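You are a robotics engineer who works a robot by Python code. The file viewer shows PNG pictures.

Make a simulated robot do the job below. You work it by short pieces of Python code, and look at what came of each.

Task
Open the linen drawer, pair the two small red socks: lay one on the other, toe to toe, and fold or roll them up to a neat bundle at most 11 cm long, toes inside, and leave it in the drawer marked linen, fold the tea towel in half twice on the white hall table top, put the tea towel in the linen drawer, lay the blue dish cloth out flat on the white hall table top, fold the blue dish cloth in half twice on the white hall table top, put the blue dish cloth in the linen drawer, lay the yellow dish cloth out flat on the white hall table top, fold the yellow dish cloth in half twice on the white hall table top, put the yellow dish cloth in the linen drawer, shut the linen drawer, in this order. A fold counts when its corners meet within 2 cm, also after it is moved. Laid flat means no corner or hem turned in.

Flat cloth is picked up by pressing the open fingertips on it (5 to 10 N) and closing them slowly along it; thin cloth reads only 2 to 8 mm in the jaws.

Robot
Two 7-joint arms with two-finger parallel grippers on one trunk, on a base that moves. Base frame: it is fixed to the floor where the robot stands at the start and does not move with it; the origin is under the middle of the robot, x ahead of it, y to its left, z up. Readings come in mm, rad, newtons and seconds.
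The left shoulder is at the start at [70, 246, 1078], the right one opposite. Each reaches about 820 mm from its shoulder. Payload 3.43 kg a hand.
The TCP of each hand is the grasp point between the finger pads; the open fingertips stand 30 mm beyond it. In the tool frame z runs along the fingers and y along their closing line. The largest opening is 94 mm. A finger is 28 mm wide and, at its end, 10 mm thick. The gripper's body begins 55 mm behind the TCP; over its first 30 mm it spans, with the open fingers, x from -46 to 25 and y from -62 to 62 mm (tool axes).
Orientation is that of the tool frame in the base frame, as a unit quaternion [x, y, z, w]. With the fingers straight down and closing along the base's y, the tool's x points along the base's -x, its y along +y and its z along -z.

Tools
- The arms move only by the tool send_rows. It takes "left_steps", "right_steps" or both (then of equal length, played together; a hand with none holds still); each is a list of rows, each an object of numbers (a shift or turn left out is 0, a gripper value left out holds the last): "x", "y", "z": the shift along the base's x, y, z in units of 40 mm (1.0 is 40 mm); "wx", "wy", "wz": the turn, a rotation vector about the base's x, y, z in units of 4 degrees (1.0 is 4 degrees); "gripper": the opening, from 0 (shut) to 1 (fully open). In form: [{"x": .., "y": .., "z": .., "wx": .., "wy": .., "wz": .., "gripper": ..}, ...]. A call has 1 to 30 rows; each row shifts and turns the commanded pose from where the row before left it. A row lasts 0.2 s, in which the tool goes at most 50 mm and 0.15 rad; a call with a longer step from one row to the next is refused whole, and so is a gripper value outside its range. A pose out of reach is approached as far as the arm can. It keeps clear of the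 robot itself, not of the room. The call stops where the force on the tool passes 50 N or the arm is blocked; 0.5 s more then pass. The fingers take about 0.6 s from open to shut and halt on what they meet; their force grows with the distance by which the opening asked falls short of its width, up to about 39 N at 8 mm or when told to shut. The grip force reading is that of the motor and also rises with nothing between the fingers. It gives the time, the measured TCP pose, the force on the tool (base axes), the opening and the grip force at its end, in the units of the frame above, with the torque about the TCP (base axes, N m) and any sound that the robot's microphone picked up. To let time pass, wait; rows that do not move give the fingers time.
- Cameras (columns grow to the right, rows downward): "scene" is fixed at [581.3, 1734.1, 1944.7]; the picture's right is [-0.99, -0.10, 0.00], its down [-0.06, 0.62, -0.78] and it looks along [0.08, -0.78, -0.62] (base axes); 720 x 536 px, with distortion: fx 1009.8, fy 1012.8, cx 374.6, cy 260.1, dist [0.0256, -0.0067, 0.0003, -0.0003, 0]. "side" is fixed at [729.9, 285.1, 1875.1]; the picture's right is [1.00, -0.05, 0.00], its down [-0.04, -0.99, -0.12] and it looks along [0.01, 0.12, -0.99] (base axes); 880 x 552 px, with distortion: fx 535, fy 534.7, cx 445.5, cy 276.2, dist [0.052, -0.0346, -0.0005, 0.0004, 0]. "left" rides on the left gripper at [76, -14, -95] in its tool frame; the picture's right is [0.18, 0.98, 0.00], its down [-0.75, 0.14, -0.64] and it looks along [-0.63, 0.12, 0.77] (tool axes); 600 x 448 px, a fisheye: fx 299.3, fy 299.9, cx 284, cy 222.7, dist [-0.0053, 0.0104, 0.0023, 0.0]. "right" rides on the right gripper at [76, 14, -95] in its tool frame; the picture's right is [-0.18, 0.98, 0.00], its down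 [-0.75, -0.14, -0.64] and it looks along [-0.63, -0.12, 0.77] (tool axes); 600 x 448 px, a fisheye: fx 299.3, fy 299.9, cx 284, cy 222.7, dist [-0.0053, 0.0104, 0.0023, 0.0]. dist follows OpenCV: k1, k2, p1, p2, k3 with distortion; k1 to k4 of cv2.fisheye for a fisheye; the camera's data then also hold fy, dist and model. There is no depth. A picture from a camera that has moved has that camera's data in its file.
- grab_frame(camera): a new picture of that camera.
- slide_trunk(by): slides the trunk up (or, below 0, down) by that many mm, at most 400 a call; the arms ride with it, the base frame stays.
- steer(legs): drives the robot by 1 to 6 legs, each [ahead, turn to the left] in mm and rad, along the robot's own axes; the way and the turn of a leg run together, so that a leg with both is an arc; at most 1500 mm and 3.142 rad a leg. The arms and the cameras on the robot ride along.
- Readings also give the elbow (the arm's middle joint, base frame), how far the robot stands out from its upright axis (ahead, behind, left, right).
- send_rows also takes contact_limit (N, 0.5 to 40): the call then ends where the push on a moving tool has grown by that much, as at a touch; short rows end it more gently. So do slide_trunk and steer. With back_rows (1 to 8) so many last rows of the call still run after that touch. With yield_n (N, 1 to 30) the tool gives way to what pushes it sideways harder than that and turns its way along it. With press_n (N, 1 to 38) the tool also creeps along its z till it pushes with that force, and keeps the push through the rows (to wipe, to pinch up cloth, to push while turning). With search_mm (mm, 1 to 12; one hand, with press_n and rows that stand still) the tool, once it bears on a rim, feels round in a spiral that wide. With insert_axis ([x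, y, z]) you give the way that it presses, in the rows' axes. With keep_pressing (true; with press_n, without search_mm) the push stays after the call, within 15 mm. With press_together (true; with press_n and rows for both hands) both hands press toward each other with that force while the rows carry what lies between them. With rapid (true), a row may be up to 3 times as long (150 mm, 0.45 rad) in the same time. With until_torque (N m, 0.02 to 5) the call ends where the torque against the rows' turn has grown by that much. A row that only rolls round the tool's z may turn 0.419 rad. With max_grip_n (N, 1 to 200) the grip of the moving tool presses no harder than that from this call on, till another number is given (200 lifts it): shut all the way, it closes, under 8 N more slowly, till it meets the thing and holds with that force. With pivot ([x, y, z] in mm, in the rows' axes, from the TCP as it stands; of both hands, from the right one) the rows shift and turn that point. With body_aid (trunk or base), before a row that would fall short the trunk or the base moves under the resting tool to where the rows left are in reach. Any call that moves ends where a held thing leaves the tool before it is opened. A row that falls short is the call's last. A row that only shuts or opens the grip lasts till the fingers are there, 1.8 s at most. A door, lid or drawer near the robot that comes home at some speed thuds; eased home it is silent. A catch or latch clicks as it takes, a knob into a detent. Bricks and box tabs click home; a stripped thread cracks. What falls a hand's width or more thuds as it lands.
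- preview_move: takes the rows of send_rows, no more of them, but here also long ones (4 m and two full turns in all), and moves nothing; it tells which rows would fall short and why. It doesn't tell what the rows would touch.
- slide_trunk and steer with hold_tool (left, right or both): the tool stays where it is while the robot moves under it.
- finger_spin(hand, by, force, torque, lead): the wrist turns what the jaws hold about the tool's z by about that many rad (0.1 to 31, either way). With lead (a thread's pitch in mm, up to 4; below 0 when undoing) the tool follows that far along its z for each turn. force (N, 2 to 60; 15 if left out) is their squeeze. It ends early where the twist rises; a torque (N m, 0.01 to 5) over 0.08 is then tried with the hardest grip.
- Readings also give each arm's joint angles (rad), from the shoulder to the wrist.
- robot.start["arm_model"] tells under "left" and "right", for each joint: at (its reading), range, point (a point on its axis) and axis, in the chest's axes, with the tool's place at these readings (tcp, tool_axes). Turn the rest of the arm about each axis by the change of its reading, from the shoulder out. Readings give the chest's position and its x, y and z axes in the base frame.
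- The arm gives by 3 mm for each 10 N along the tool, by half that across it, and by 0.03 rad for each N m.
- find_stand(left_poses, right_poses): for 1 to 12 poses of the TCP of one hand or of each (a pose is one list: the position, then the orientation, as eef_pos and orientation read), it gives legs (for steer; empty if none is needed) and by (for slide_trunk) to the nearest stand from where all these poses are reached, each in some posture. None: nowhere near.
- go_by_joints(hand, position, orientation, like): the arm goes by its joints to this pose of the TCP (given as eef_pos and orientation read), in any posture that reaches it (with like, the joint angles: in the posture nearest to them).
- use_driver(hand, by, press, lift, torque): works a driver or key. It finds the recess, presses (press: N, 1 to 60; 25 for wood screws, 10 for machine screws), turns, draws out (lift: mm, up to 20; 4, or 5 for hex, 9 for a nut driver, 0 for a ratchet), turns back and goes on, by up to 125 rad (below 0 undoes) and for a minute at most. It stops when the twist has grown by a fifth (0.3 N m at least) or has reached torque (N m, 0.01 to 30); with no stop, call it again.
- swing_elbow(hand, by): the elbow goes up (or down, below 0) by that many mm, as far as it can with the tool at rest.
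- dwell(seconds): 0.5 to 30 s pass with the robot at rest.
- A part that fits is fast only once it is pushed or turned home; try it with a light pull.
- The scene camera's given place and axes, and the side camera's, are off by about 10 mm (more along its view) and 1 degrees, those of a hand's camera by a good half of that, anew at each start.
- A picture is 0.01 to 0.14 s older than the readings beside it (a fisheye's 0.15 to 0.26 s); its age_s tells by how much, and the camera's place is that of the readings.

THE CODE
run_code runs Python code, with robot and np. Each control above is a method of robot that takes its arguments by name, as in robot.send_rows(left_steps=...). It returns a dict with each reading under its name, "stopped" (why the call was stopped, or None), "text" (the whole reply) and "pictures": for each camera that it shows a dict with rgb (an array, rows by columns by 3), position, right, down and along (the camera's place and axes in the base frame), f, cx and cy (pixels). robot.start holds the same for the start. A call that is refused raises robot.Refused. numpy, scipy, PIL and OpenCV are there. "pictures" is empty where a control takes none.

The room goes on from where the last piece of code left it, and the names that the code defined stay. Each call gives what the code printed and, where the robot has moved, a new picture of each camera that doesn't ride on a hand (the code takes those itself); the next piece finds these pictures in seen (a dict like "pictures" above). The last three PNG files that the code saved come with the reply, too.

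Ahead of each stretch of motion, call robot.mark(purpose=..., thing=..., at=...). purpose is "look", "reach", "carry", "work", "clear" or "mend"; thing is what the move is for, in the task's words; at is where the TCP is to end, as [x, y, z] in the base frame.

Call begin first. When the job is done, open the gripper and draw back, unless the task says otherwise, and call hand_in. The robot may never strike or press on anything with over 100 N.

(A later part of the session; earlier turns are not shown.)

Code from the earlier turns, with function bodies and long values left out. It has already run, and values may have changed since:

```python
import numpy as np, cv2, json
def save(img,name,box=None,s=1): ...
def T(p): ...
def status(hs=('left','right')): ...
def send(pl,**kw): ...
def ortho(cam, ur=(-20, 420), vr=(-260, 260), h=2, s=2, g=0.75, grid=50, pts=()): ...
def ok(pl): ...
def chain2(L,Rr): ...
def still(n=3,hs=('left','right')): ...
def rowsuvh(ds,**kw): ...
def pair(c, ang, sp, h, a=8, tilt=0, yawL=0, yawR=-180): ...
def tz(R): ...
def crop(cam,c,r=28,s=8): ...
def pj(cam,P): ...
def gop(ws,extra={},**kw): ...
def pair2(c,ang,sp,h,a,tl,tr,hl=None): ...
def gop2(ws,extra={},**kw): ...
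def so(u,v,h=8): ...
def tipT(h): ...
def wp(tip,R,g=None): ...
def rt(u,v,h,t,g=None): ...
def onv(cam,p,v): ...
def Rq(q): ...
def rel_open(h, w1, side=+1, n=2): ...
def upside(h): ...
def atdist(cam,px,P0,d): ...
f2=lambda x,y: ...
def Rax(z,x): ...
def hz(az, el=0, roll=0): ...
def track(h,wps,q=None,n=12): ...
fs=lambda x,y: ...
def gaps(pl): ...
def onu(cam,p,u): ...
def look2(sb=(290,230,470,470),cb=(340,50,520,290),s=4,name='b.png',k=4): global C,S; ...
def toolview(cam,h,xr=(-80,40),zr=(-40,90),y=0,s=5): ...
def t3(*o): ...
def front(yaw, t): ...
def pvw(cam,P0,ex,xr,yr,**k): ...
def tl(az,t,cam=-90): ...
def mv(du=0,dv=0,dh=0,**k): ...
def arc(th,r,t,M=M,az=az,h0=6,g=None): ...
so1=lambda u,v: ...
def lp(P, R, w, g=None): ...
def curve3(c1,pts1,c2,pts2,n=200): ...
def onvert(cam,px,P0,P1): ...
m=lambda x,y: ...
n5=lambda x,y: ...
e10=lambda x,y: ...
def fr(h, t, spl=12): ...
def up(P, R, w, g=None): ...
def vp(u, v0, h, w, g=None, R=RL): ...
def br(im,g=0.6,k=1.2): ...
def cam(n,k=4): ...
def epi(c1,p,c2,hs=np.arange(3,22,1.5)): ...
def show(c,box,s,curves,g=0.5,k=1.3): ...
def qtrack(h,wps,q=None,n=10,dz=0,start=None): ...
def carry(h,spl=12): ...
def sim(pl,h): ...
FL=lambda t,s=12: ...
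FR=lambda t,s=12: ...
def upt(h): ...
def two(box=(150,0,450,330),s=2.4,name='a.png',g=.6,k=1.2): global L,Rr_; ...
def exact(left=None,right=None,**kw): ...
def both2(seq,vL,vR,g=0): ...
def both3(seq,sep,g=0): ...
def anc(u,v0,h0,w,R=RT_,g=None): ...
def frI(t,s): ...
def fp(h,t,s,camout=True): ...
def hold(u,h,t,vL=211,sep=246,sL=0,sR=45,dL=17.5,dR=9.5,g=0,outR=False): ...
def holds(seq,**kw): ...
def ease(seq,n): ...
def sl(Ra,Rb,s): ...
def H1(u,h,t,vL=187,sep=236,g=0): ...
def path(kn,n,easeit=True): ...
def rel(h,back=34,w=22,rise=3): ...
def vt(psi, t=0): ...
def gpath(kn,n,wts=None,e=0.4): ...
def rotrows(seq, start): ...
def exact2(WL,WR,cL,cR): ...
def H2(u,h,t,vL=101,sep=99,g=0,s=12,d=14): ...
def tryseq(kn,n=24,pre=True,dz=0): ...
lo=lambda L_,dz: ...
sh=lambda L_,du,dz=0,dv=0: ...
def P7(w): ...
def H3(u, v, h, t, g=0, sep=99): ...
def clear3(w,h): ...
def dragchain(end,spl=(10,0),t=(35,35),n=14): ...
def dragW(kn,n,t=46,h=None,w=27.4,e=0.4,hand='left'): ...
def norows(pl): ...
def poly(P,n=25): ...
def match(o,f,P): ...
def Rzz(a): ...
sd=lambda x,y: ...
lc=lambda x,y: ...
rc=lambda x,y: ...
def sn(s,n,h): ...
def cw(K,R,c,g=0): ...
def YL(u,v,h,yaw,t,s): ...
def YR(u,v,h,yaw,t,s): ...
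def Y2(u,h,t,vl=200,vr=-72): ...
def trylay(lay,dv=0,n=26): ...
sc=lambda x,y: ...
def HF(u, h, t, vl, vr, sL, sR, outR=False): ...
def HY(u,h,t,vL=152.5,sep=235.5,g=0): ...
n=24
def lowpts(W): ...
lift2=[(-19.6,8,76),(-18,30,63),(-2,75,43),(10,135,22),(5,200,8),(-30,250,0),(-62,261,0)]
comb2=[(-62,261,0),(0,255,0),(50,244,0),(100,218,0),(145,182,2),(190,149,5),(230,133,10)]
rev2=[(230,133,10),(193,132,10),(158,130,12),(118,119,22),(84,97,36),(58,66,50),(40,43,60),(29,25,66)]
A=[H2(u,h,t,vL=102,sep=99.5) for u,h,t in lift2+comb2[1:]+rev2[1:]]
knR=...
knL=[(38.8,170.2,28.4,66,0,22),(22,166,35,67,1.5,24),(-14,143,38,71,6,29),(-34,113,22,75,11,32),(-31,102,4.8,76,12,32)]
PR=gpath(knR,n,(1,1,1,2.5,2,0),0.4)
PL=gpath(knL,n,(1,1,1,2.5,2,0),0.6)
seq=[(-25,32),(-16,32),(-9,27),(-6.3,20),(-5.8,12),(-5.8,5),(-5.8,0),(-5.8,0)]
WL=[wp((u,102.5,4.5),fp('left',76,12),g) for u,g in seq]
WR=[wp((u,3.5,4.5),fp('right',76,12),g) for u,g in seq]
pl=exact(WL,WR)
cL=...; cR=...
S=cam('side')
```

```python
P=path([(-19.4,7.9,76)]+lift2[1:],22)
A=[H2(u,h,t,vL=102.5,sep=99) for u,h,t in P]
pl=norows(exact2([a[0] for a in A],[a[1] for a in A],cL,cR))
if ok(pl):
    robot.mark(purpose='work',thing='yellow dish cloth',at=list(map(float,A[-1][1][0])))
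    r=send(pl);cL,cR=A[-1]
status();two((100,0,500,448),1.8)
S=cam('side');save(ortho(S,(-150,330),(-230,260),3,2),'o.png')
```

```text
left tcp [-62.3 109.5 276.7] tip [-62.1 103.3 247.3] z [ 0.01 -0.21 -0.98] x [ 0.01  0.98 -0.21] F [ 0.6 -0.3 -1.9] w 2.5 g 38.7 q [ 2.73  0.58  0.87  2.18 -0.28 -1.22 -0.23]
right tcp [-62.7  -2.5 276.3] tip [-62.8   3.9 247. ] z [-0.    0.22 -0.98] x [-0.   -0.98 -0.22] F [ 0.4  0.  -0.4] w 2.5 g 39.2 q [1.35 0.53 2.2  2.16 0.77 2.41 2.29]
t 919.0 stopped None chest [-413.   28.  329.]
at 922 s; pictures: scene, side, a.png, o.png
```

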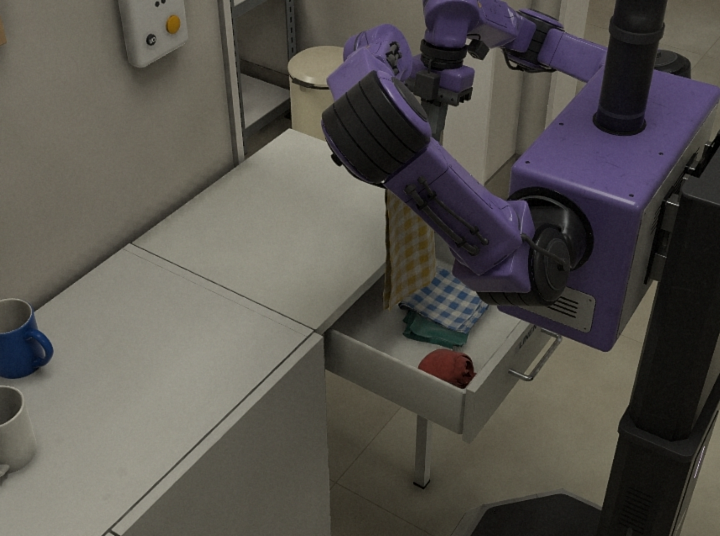

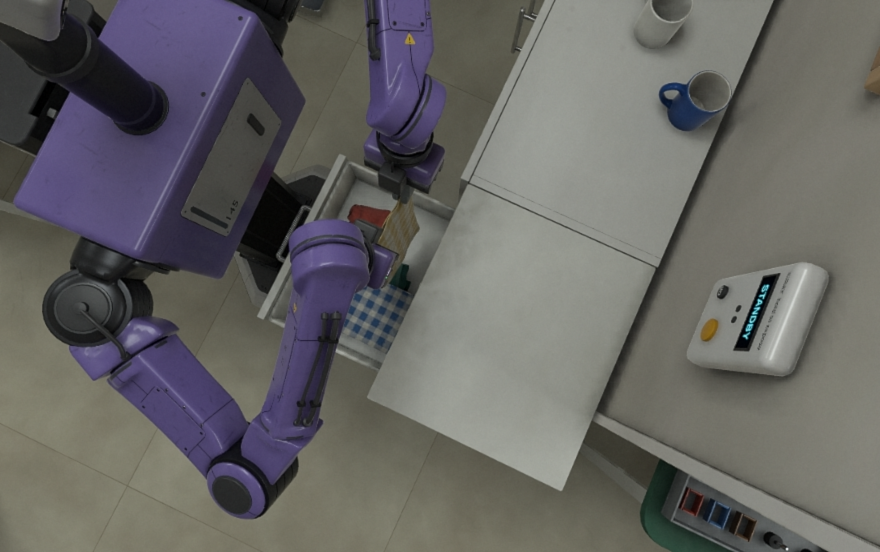

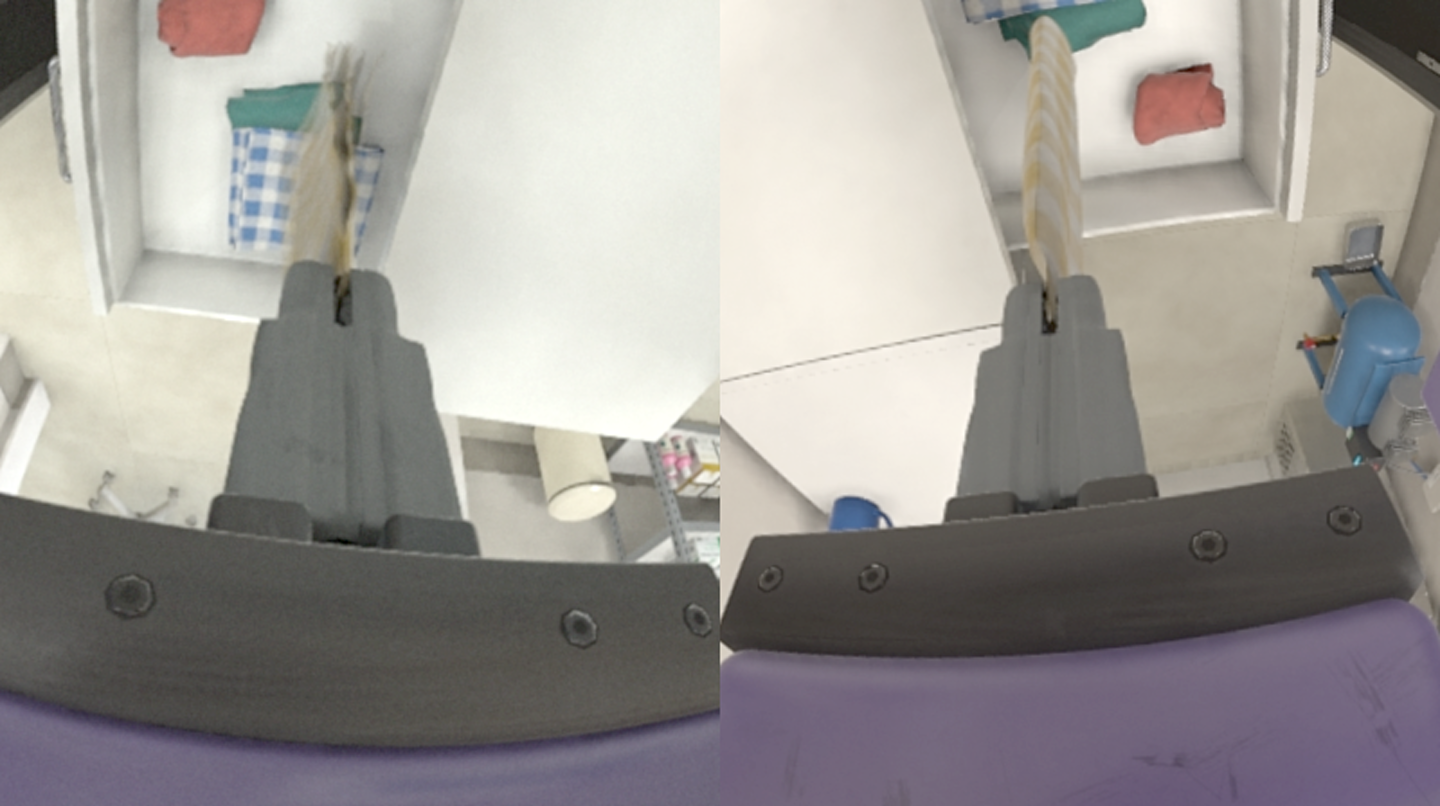

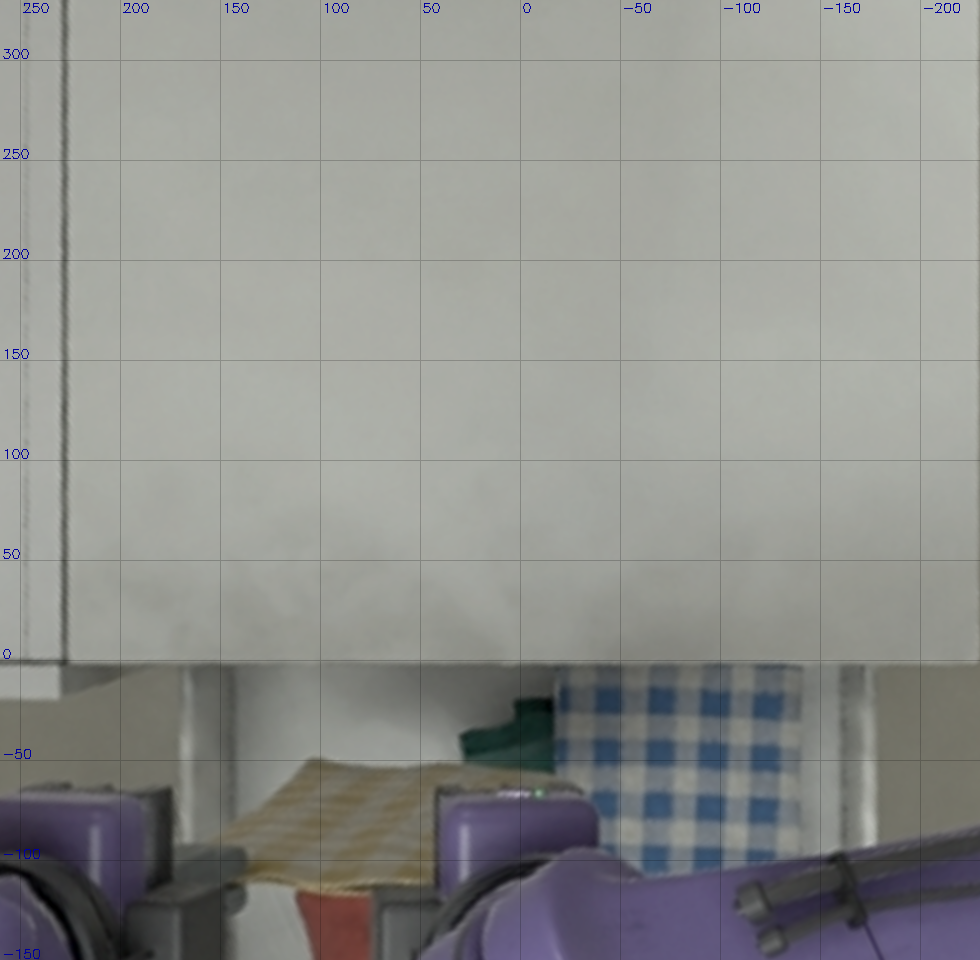

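```python
two((150,0,450,250),2.4)
S=cam('side');save(ortho(S,(-150,30),(-60,200),-14,4),'o.png')
C=cam('scene');save(br(C['rgb'],.6,1.2)[150:350,340:500],'c.png',s=4)
```

```text
at 922 s; pictures: a.png, o.png, c.png
```

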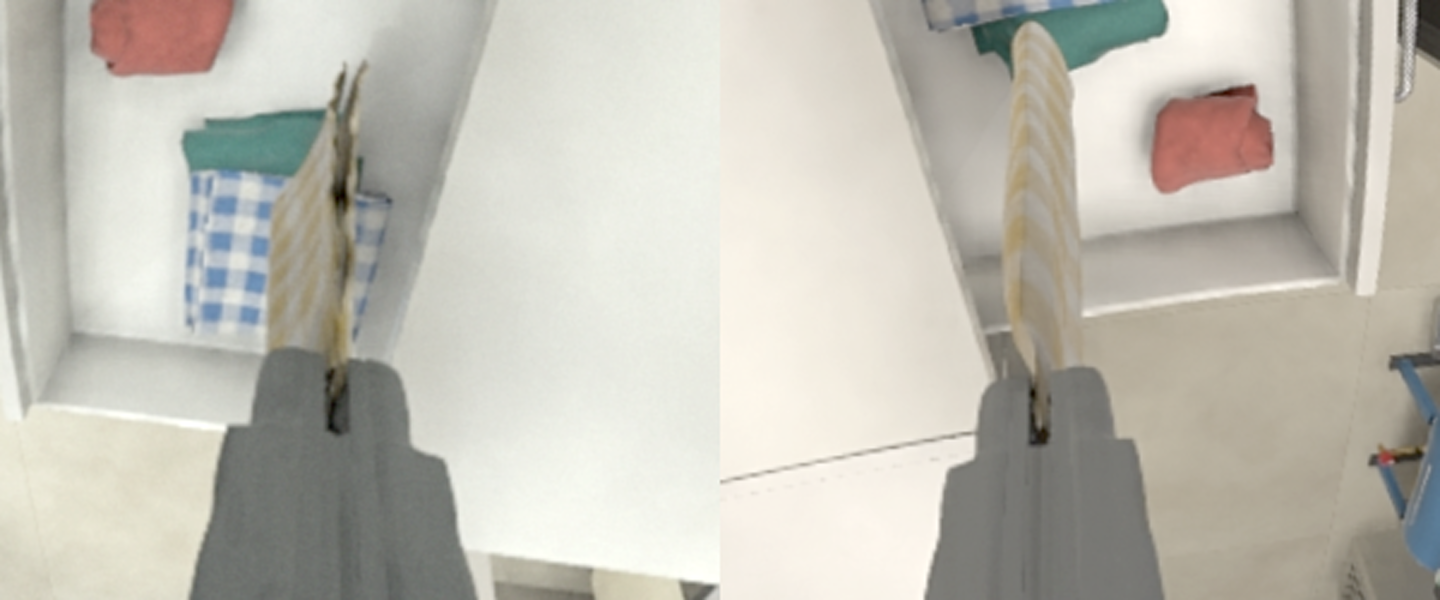

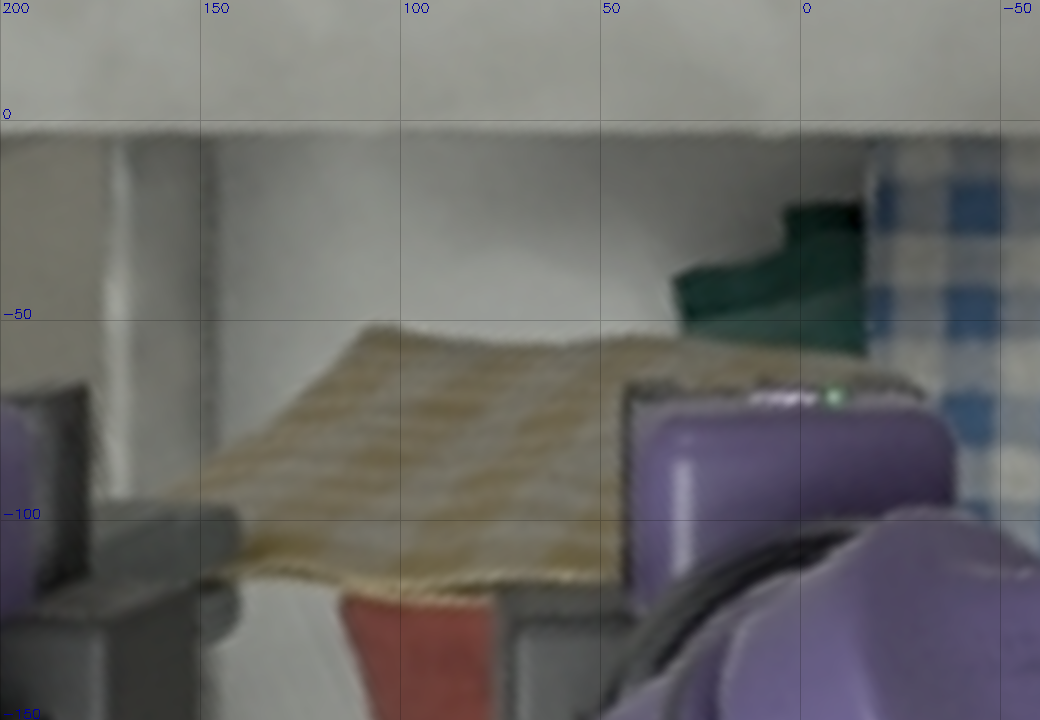

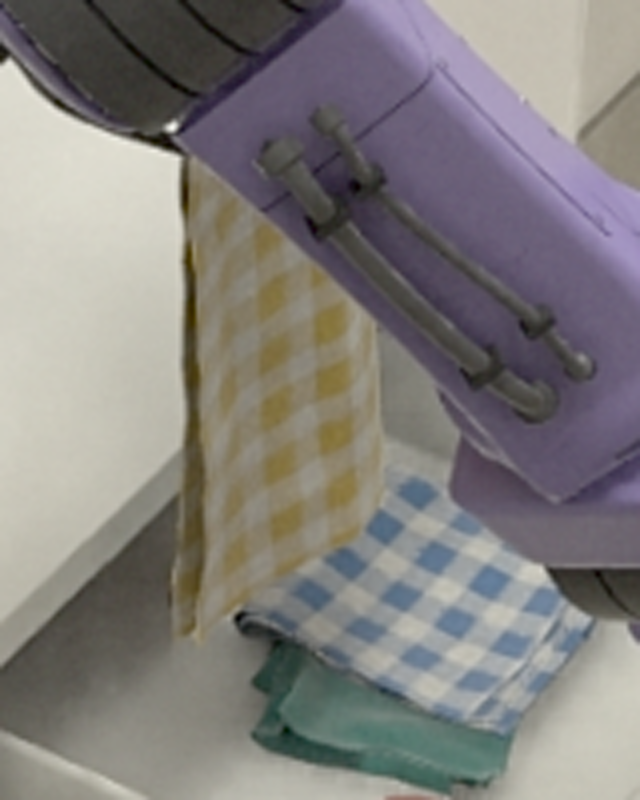

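```python
def H2y(u,h,t,k=1,vL=102.5,sep=99,g=0): return hold(u,h,t,vL=vL,sep=sep,sL=12,sR=12,dL=14-3*k,dR=14+0.8*k,g=g,outR=True)
P=path(comb2,26)
A=[H2y(u,h,t,k=min(1,(i+1)/3)) for i,(u,h,t) in enumerate(P)]
pl=norows(exact2([a[0] for a in A],[a[1] for a in A],cL,cR))
if ok(pl):
    robot.mark(purpose='work',thing='yellow dish cloth',at=list(map(float,A[-1][1][0])))
    r=send(pl);cL,cR=A[-1]
status();two((100,0,500,448),1.8)
S=cam('side');save(ortho(S,(-30,300),(-100,200),5,3),'o.png')
```

```text
left tcp [226.9 109.7 150.7] tip [232.  103.5 121.8] z [ 0.17 -0.21 -0.96] x [ 0.04  0.98 -0.21] F [-0.7 -0.9 -0.3] w 2.5 g 39.8 q [ 2.    0.17  0.8   1.12 -0.45 -1.12 -0.72]
right tcp [227.   -2.  146.9] tip [232.1   4.5 118. ] z [ 0.17  0.22 -0.96] x [ 0.04 -0.98 -0.21] F [ 0.  -0.1  0.1] w 2.5 g 38.4 q [1.32 0.28 2.01 1.15 0.64 1.83 1.78]
t 928.1 stopped None chest [-413.   28.  328.]
at 928 s; pictures: scene, side, a.png, o.png
```

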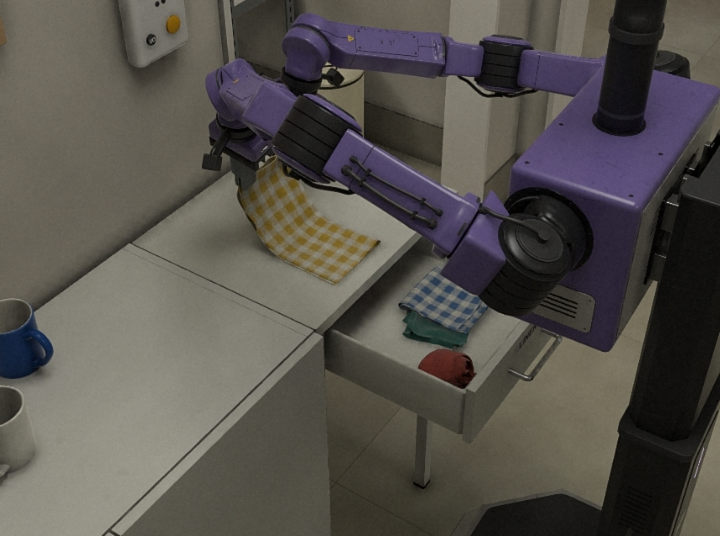

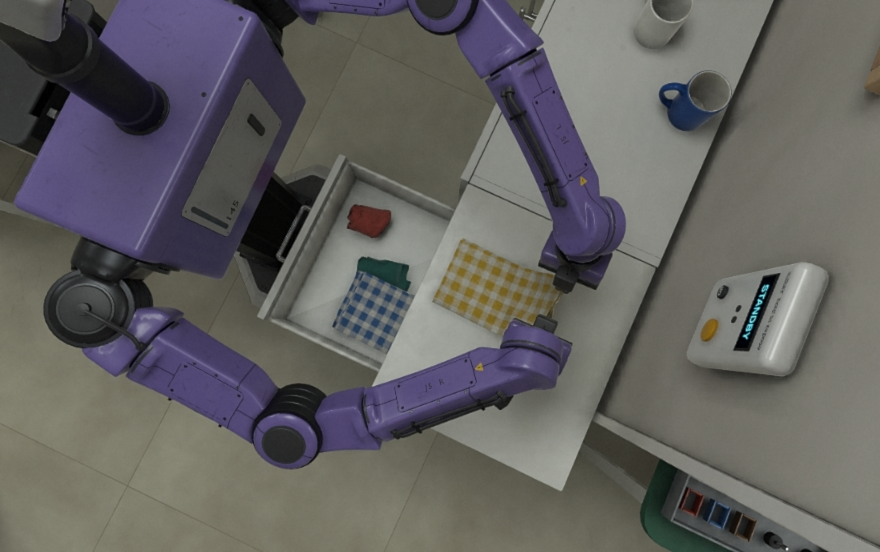

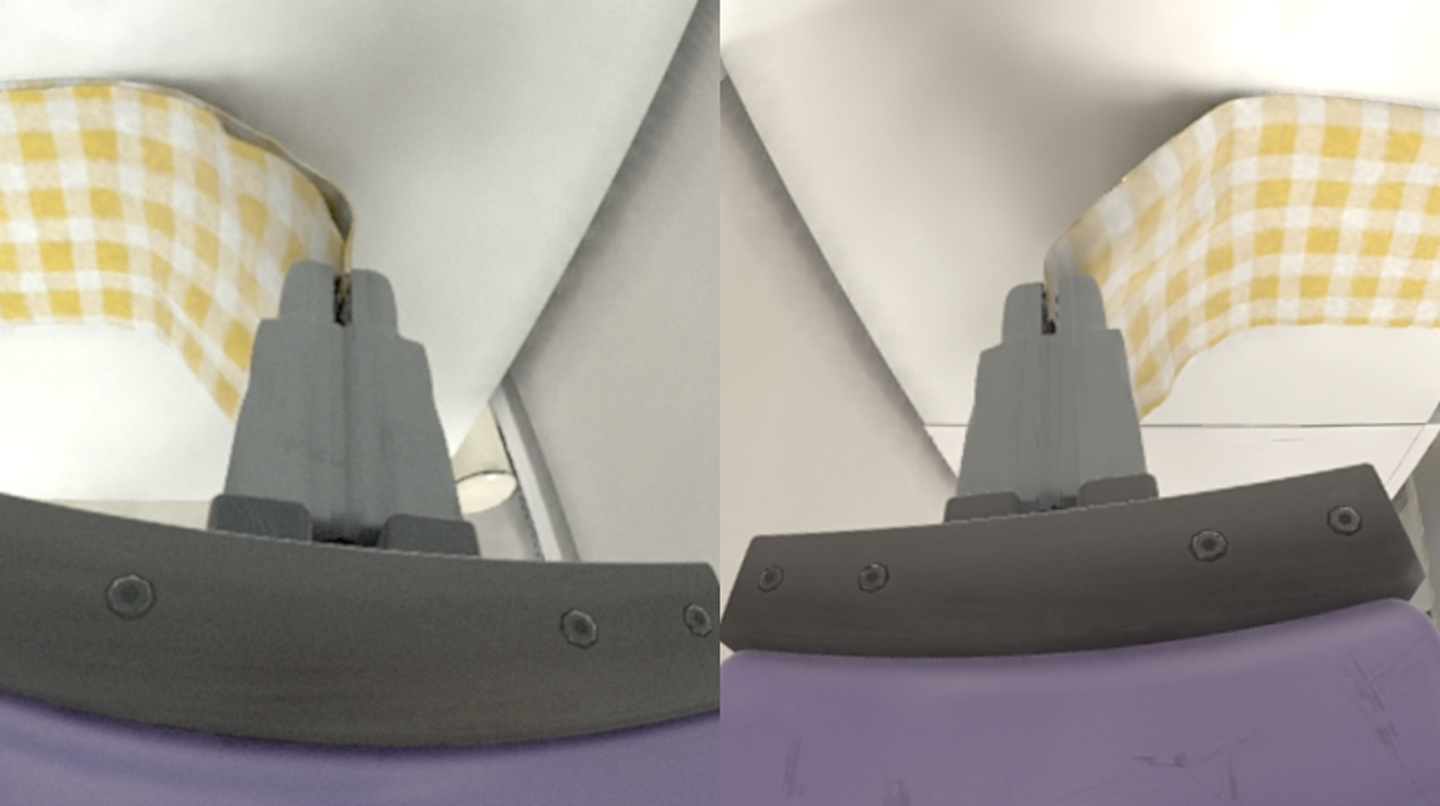

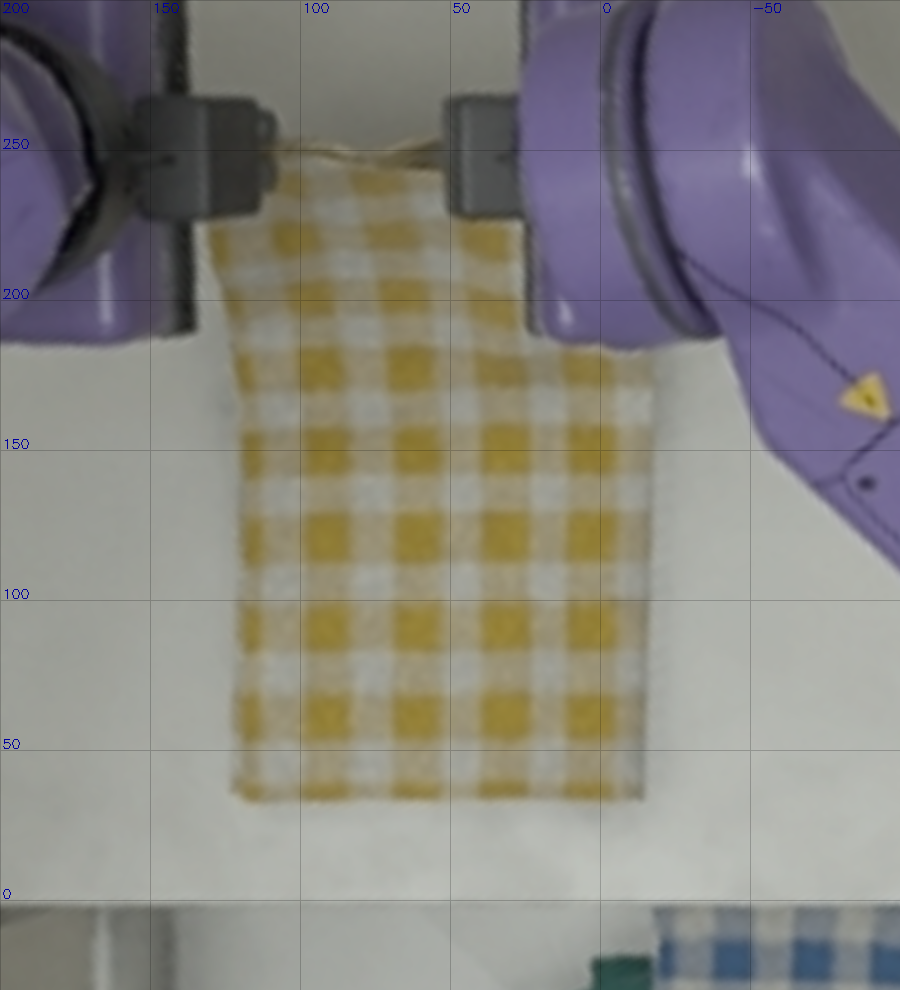

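```python
rev2=[(230,133,10),(193,132,10),(157,130,12),(116,119,22),(81,97,36),(56,66,50),(40.5,43,60),(31,25,66)]
P=path(rev2,24)
A=[H2y(u,h,t) for u,h,t in P]
pl=norows(exact2([a[0] for a in A],[a[1] for a in A],cL,cR))
print(gaps(pl).min())
if ok(pl):
    robot.mark(purpose='work',thing='yellow dish cloth',at=list(map(float,A[-1][1][0])))
    r=send(pl);cL,cR=A[-1]
status();two((150,0,450,330),2.4)
S=cam('side');save(ortho(S,(-30,220),(-70,180),10,4),'o.png')
```

```text
94.0
left tcp [ 14.3 109.6  32.5] tip [ 41.  103.3  20.5] z [ 0.89 -0.21 -0.4 ] x [ 0.19  0.98 -0.08] F [ 3.1 -0.1 -0.3] w 2.5 g 39.0 q [ 1.81  0.23  0.56  2.26 -2.64 -1.74  1.53]
right tcp [17.4 -2.3 30.6] tip [44.2  4.1 18.6] z [ 0.89  0.21 -0.4 ] x [ 0.19 -0.98 -0.09] F [ 1.  -2.   3.6] w 2.5 g 39.0 q [ 0.75  0.7   1.53  2.21 -0.92  1.6   2.74]
t 933.9 stopped None chest [-413.   28.  329.]
at 934 s; pictures: scene, side, a.png, o.png
```

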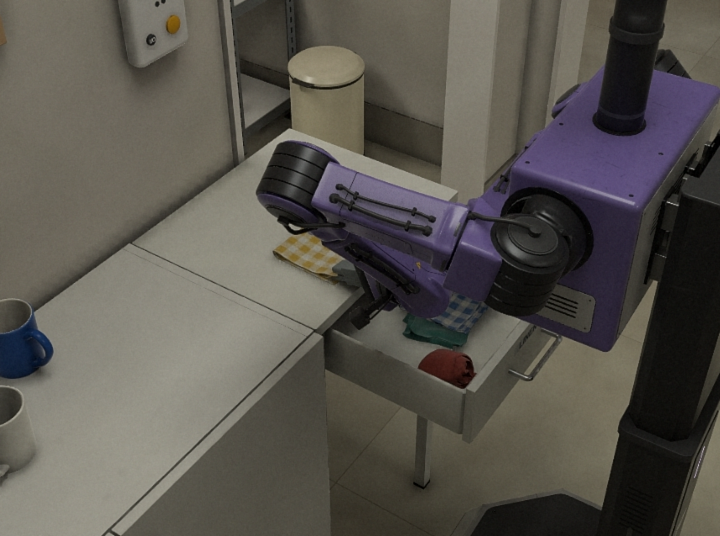

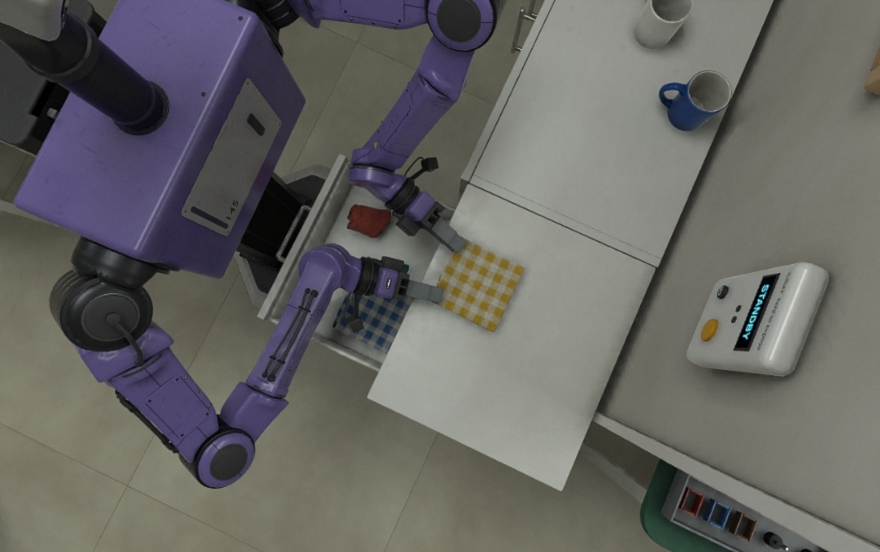

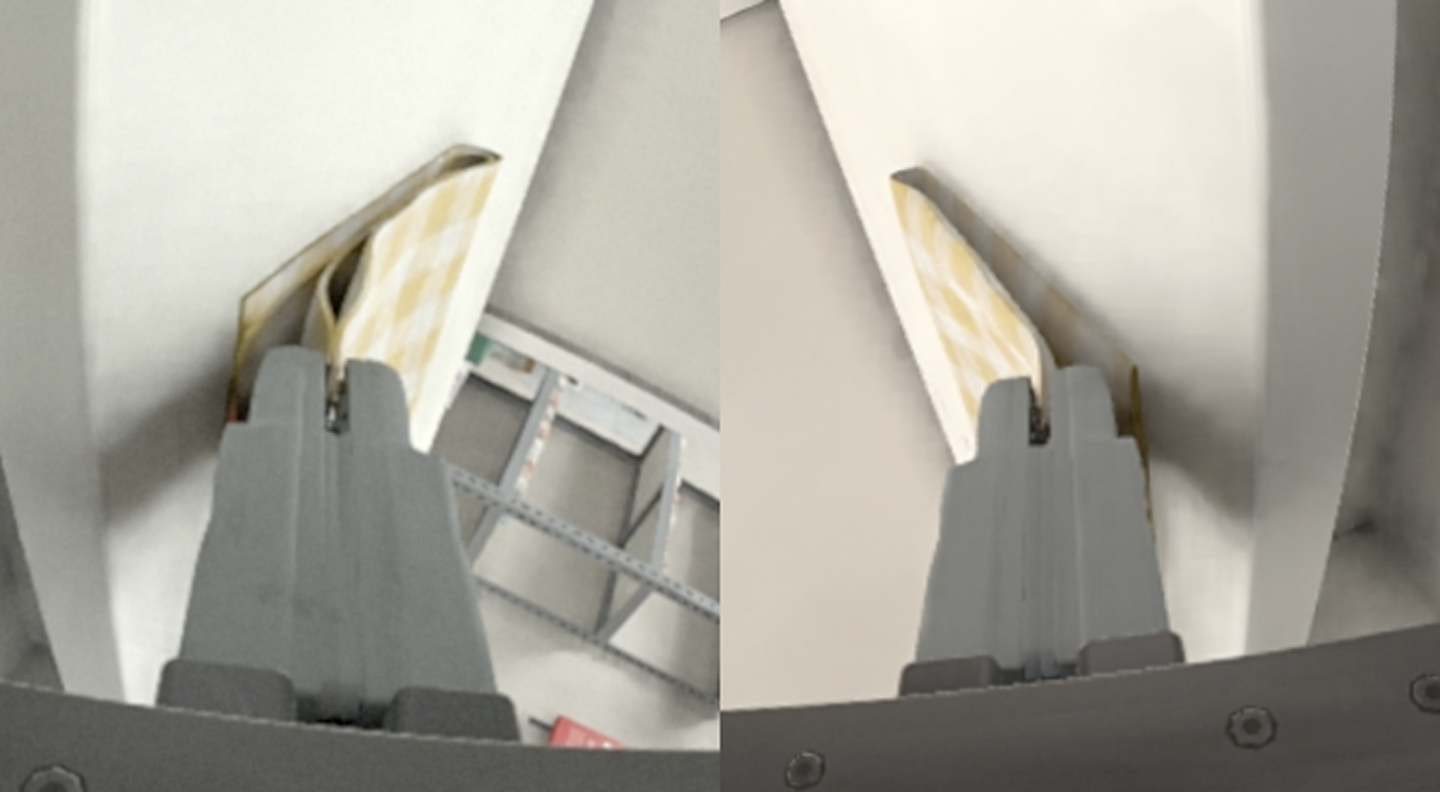

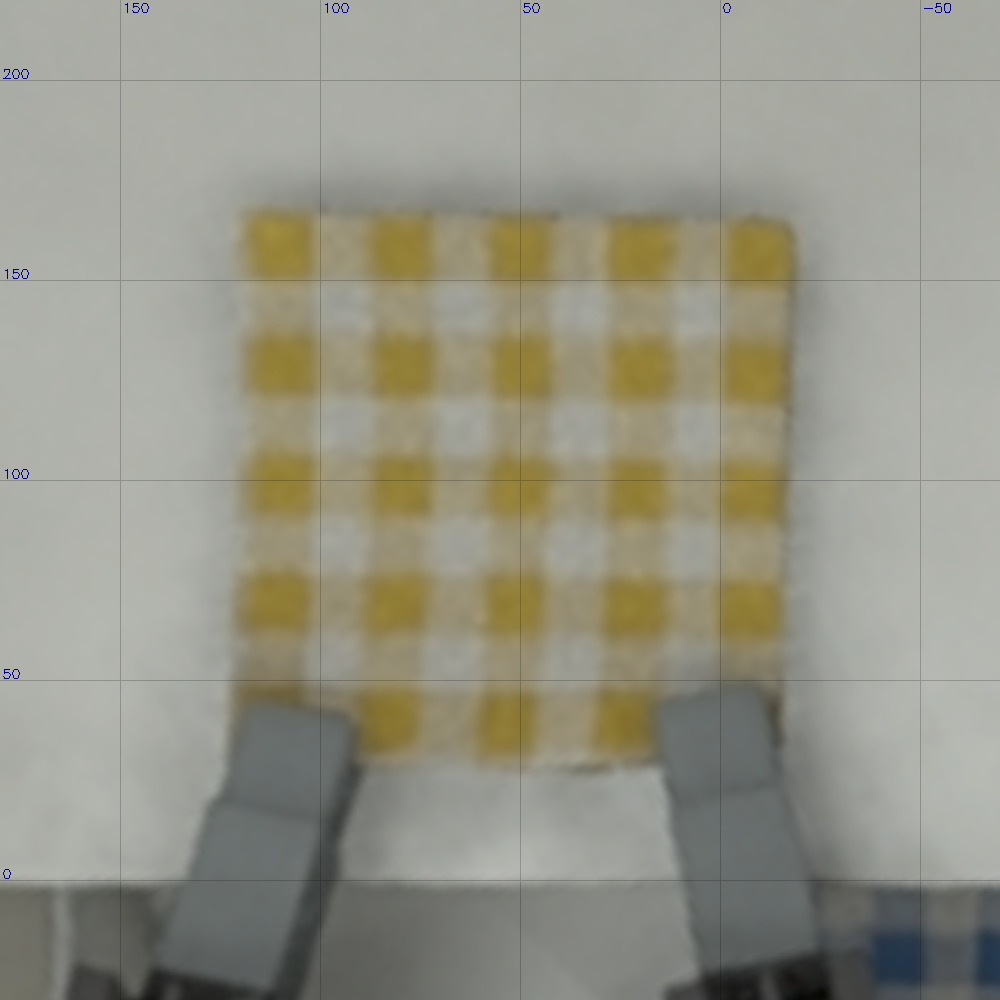

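```python
WL=rel('left',32);WR=rel('right',32)
pl=exact(WL,WR)
if ok(pl):
    robot.mark(purpose='clear',thing='yellow dish cloth',at=list(map(float,WR[-1][0])))
    r=send(pl);cL,cR=WL[-1],WR[-1]
status();two((150,0,450,330),2.4)
S=cam('side');save(ortho(S,(-30,220),(-70,180),10,4),'o.png')
```

```text
left tcp [-13.5 109.4  44.5] tip [ 13.3 103.2  32.6] z [ 0.89 -0.21 -0.4 ] x [ 0.19  0.98 -0.08] F [ 2.5 -0.9  0.1] w 22.3 g 0.1 q [ 1.8   0.26  0.58  2.35 -2.59 -1.87  1.55]
right tcp [-10.5  -2.1  42.3] tip [16.3  4.2 30.3] z [ 0.89  0.21 -0.4 ] x [ 0.19 -0.98 -0.09] F [ 0.9 -2.   3.5] w 22.3 g 0.1 q [ 0.72  0.71  1.51  2.29 -1.    1.7   2.68]
t 936.1 stopped None chest [-413.   28.  329.]
at 936 s; pictures: scene, side, a.png, o.png
```

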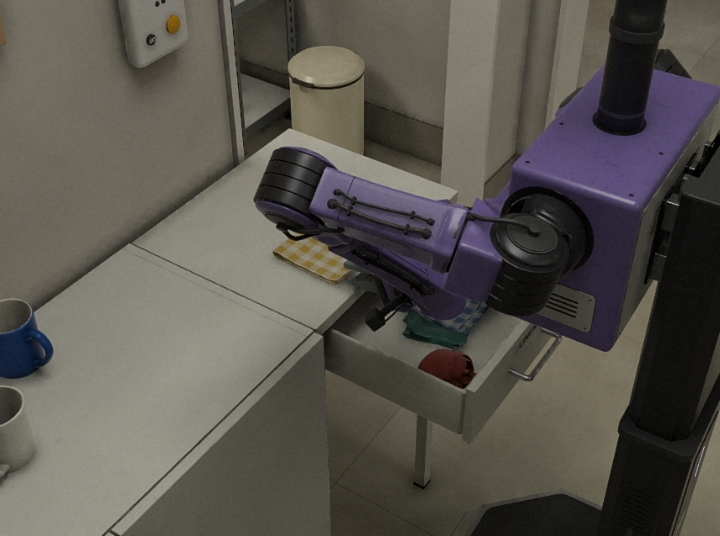

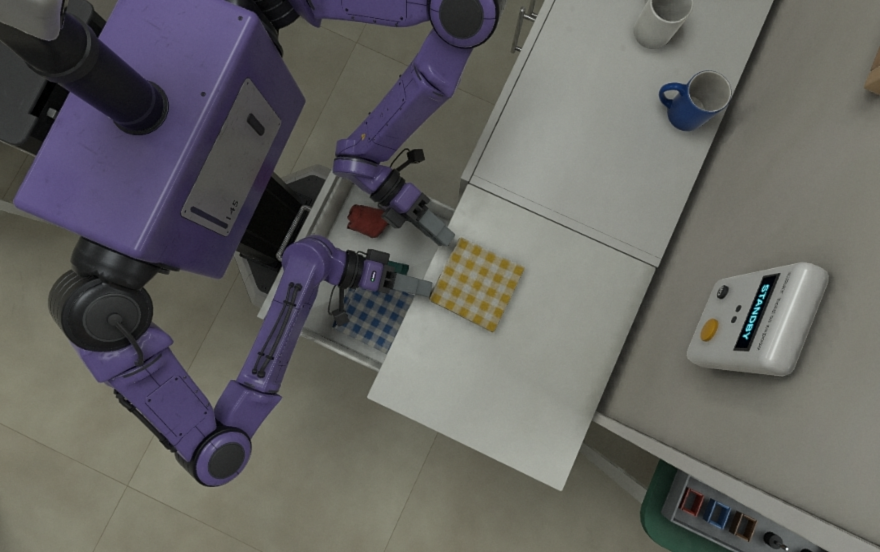

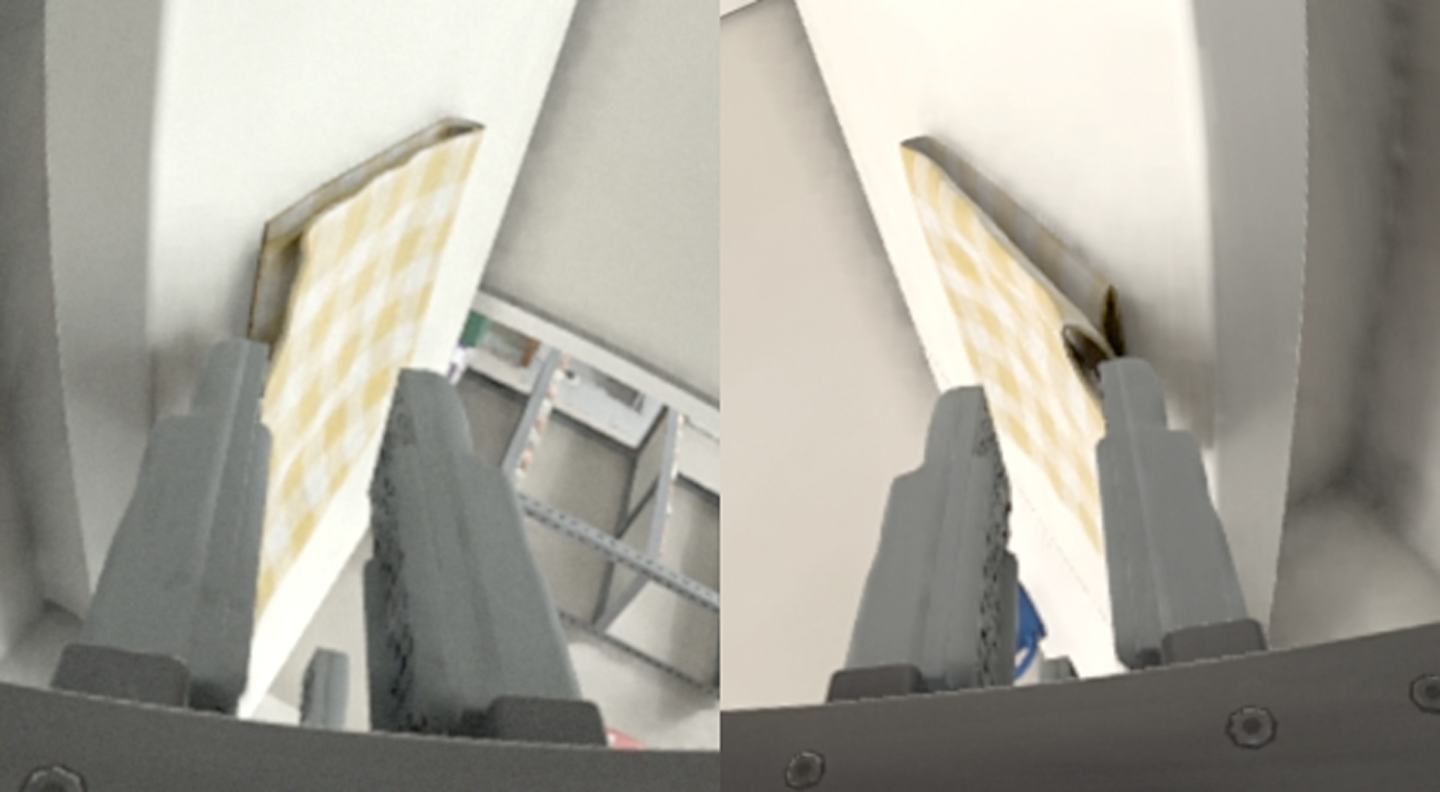

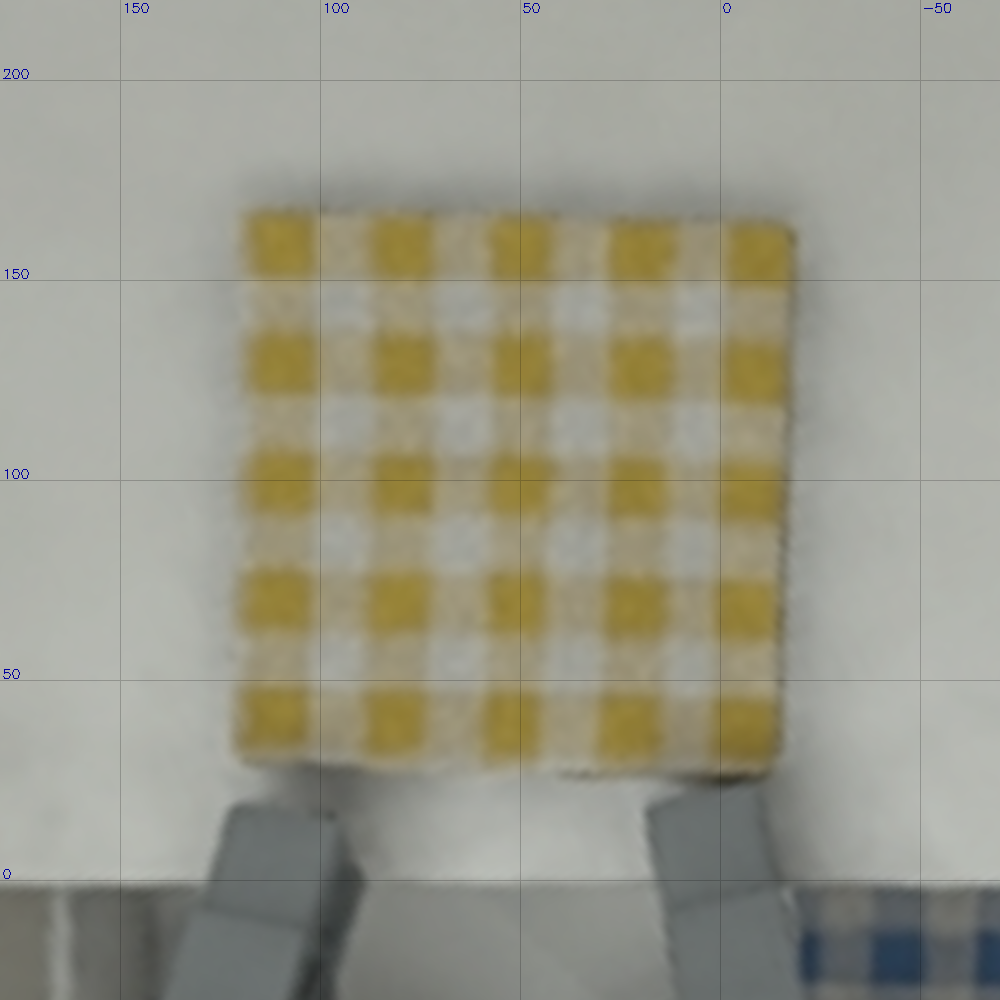

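```python
l0=upt('left')[1];r0=upt('right')[1];print(l0,r0)
PL=gpath([(l0[0],l0[2]),(l0[0]+2,34),(35,41),(65,36),(76.5,25),(77,16.9)],11,e=0.6)
PR=gpath([(r0[0],r0[2]),(r0[0]+1,35),(35,42),(65,36),(76.5,24),(77,14.5)],11,e=0.6)
WL=[lp((u,103,h),fp('left',66,12),22.3) for u,h in PL];WR=[lp((u,4,h),fp('right',66,12),22.3) for u,h in PR]
pl=norows(exact2(WL,WR,cL,cR))
print(np.round(PR),gaps(pl).min())
if ok(pl):
    robot.mark(purpose='reach',thing='yellow dish cloth',at=list(map(float,WR[-1][0])))
    r=send(pl);cL,cR=WL[-1],WR[-1]
status();print(upt('left')[1],upt('right')[1]);two((150,0,450,330),2.4)
S=cam('side');save(ortho(S,(-30,220),(-70,180),10,4),'o.png')
```

```text
[  8.84 103.18  22.4 ] [11.78  4.21 20.14]
[[12. 26.]
 [12. 33.]
 [15. 37.]
 [26. 41.]
 [38. 42.]
 [50. 40.]
 [61. 37.]
 [70. 33.]
 [76. 26.]
 [77. 19.]
 [77. 14.]] 93.0
left tcp [ 54.7 109.3  40.2] tip [ 81.6 103.   28.4] z [ 0.9  -0.21 -0.39] x [ 0.19  0.98 -0.08] F [2.3 0.5 2.9] w 22.0 g 0.1 q [ 1.87  0.22  0.55  2.17 -2.68 -1.58  1.48]
right tcp [54.6 -2.3 37.9] tip [81.3  4.1 25.9] z [ 0.89  0.21 -0.4 ] x [ 0.2  -0.98 -0.09] F [ 0.7 -2.1  5. ] w 22.0 g 0.1 q [ 0.79  0.7   1.58  2.14 -0.8   1.51  2.75]
t 938.8 stopped None chest [-414.   28.  330.]
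[ 77.16 103.03  18.29] [76.87  4.11 15.88]
at 939 s; pictures: scene, side, a.png, o.png
```

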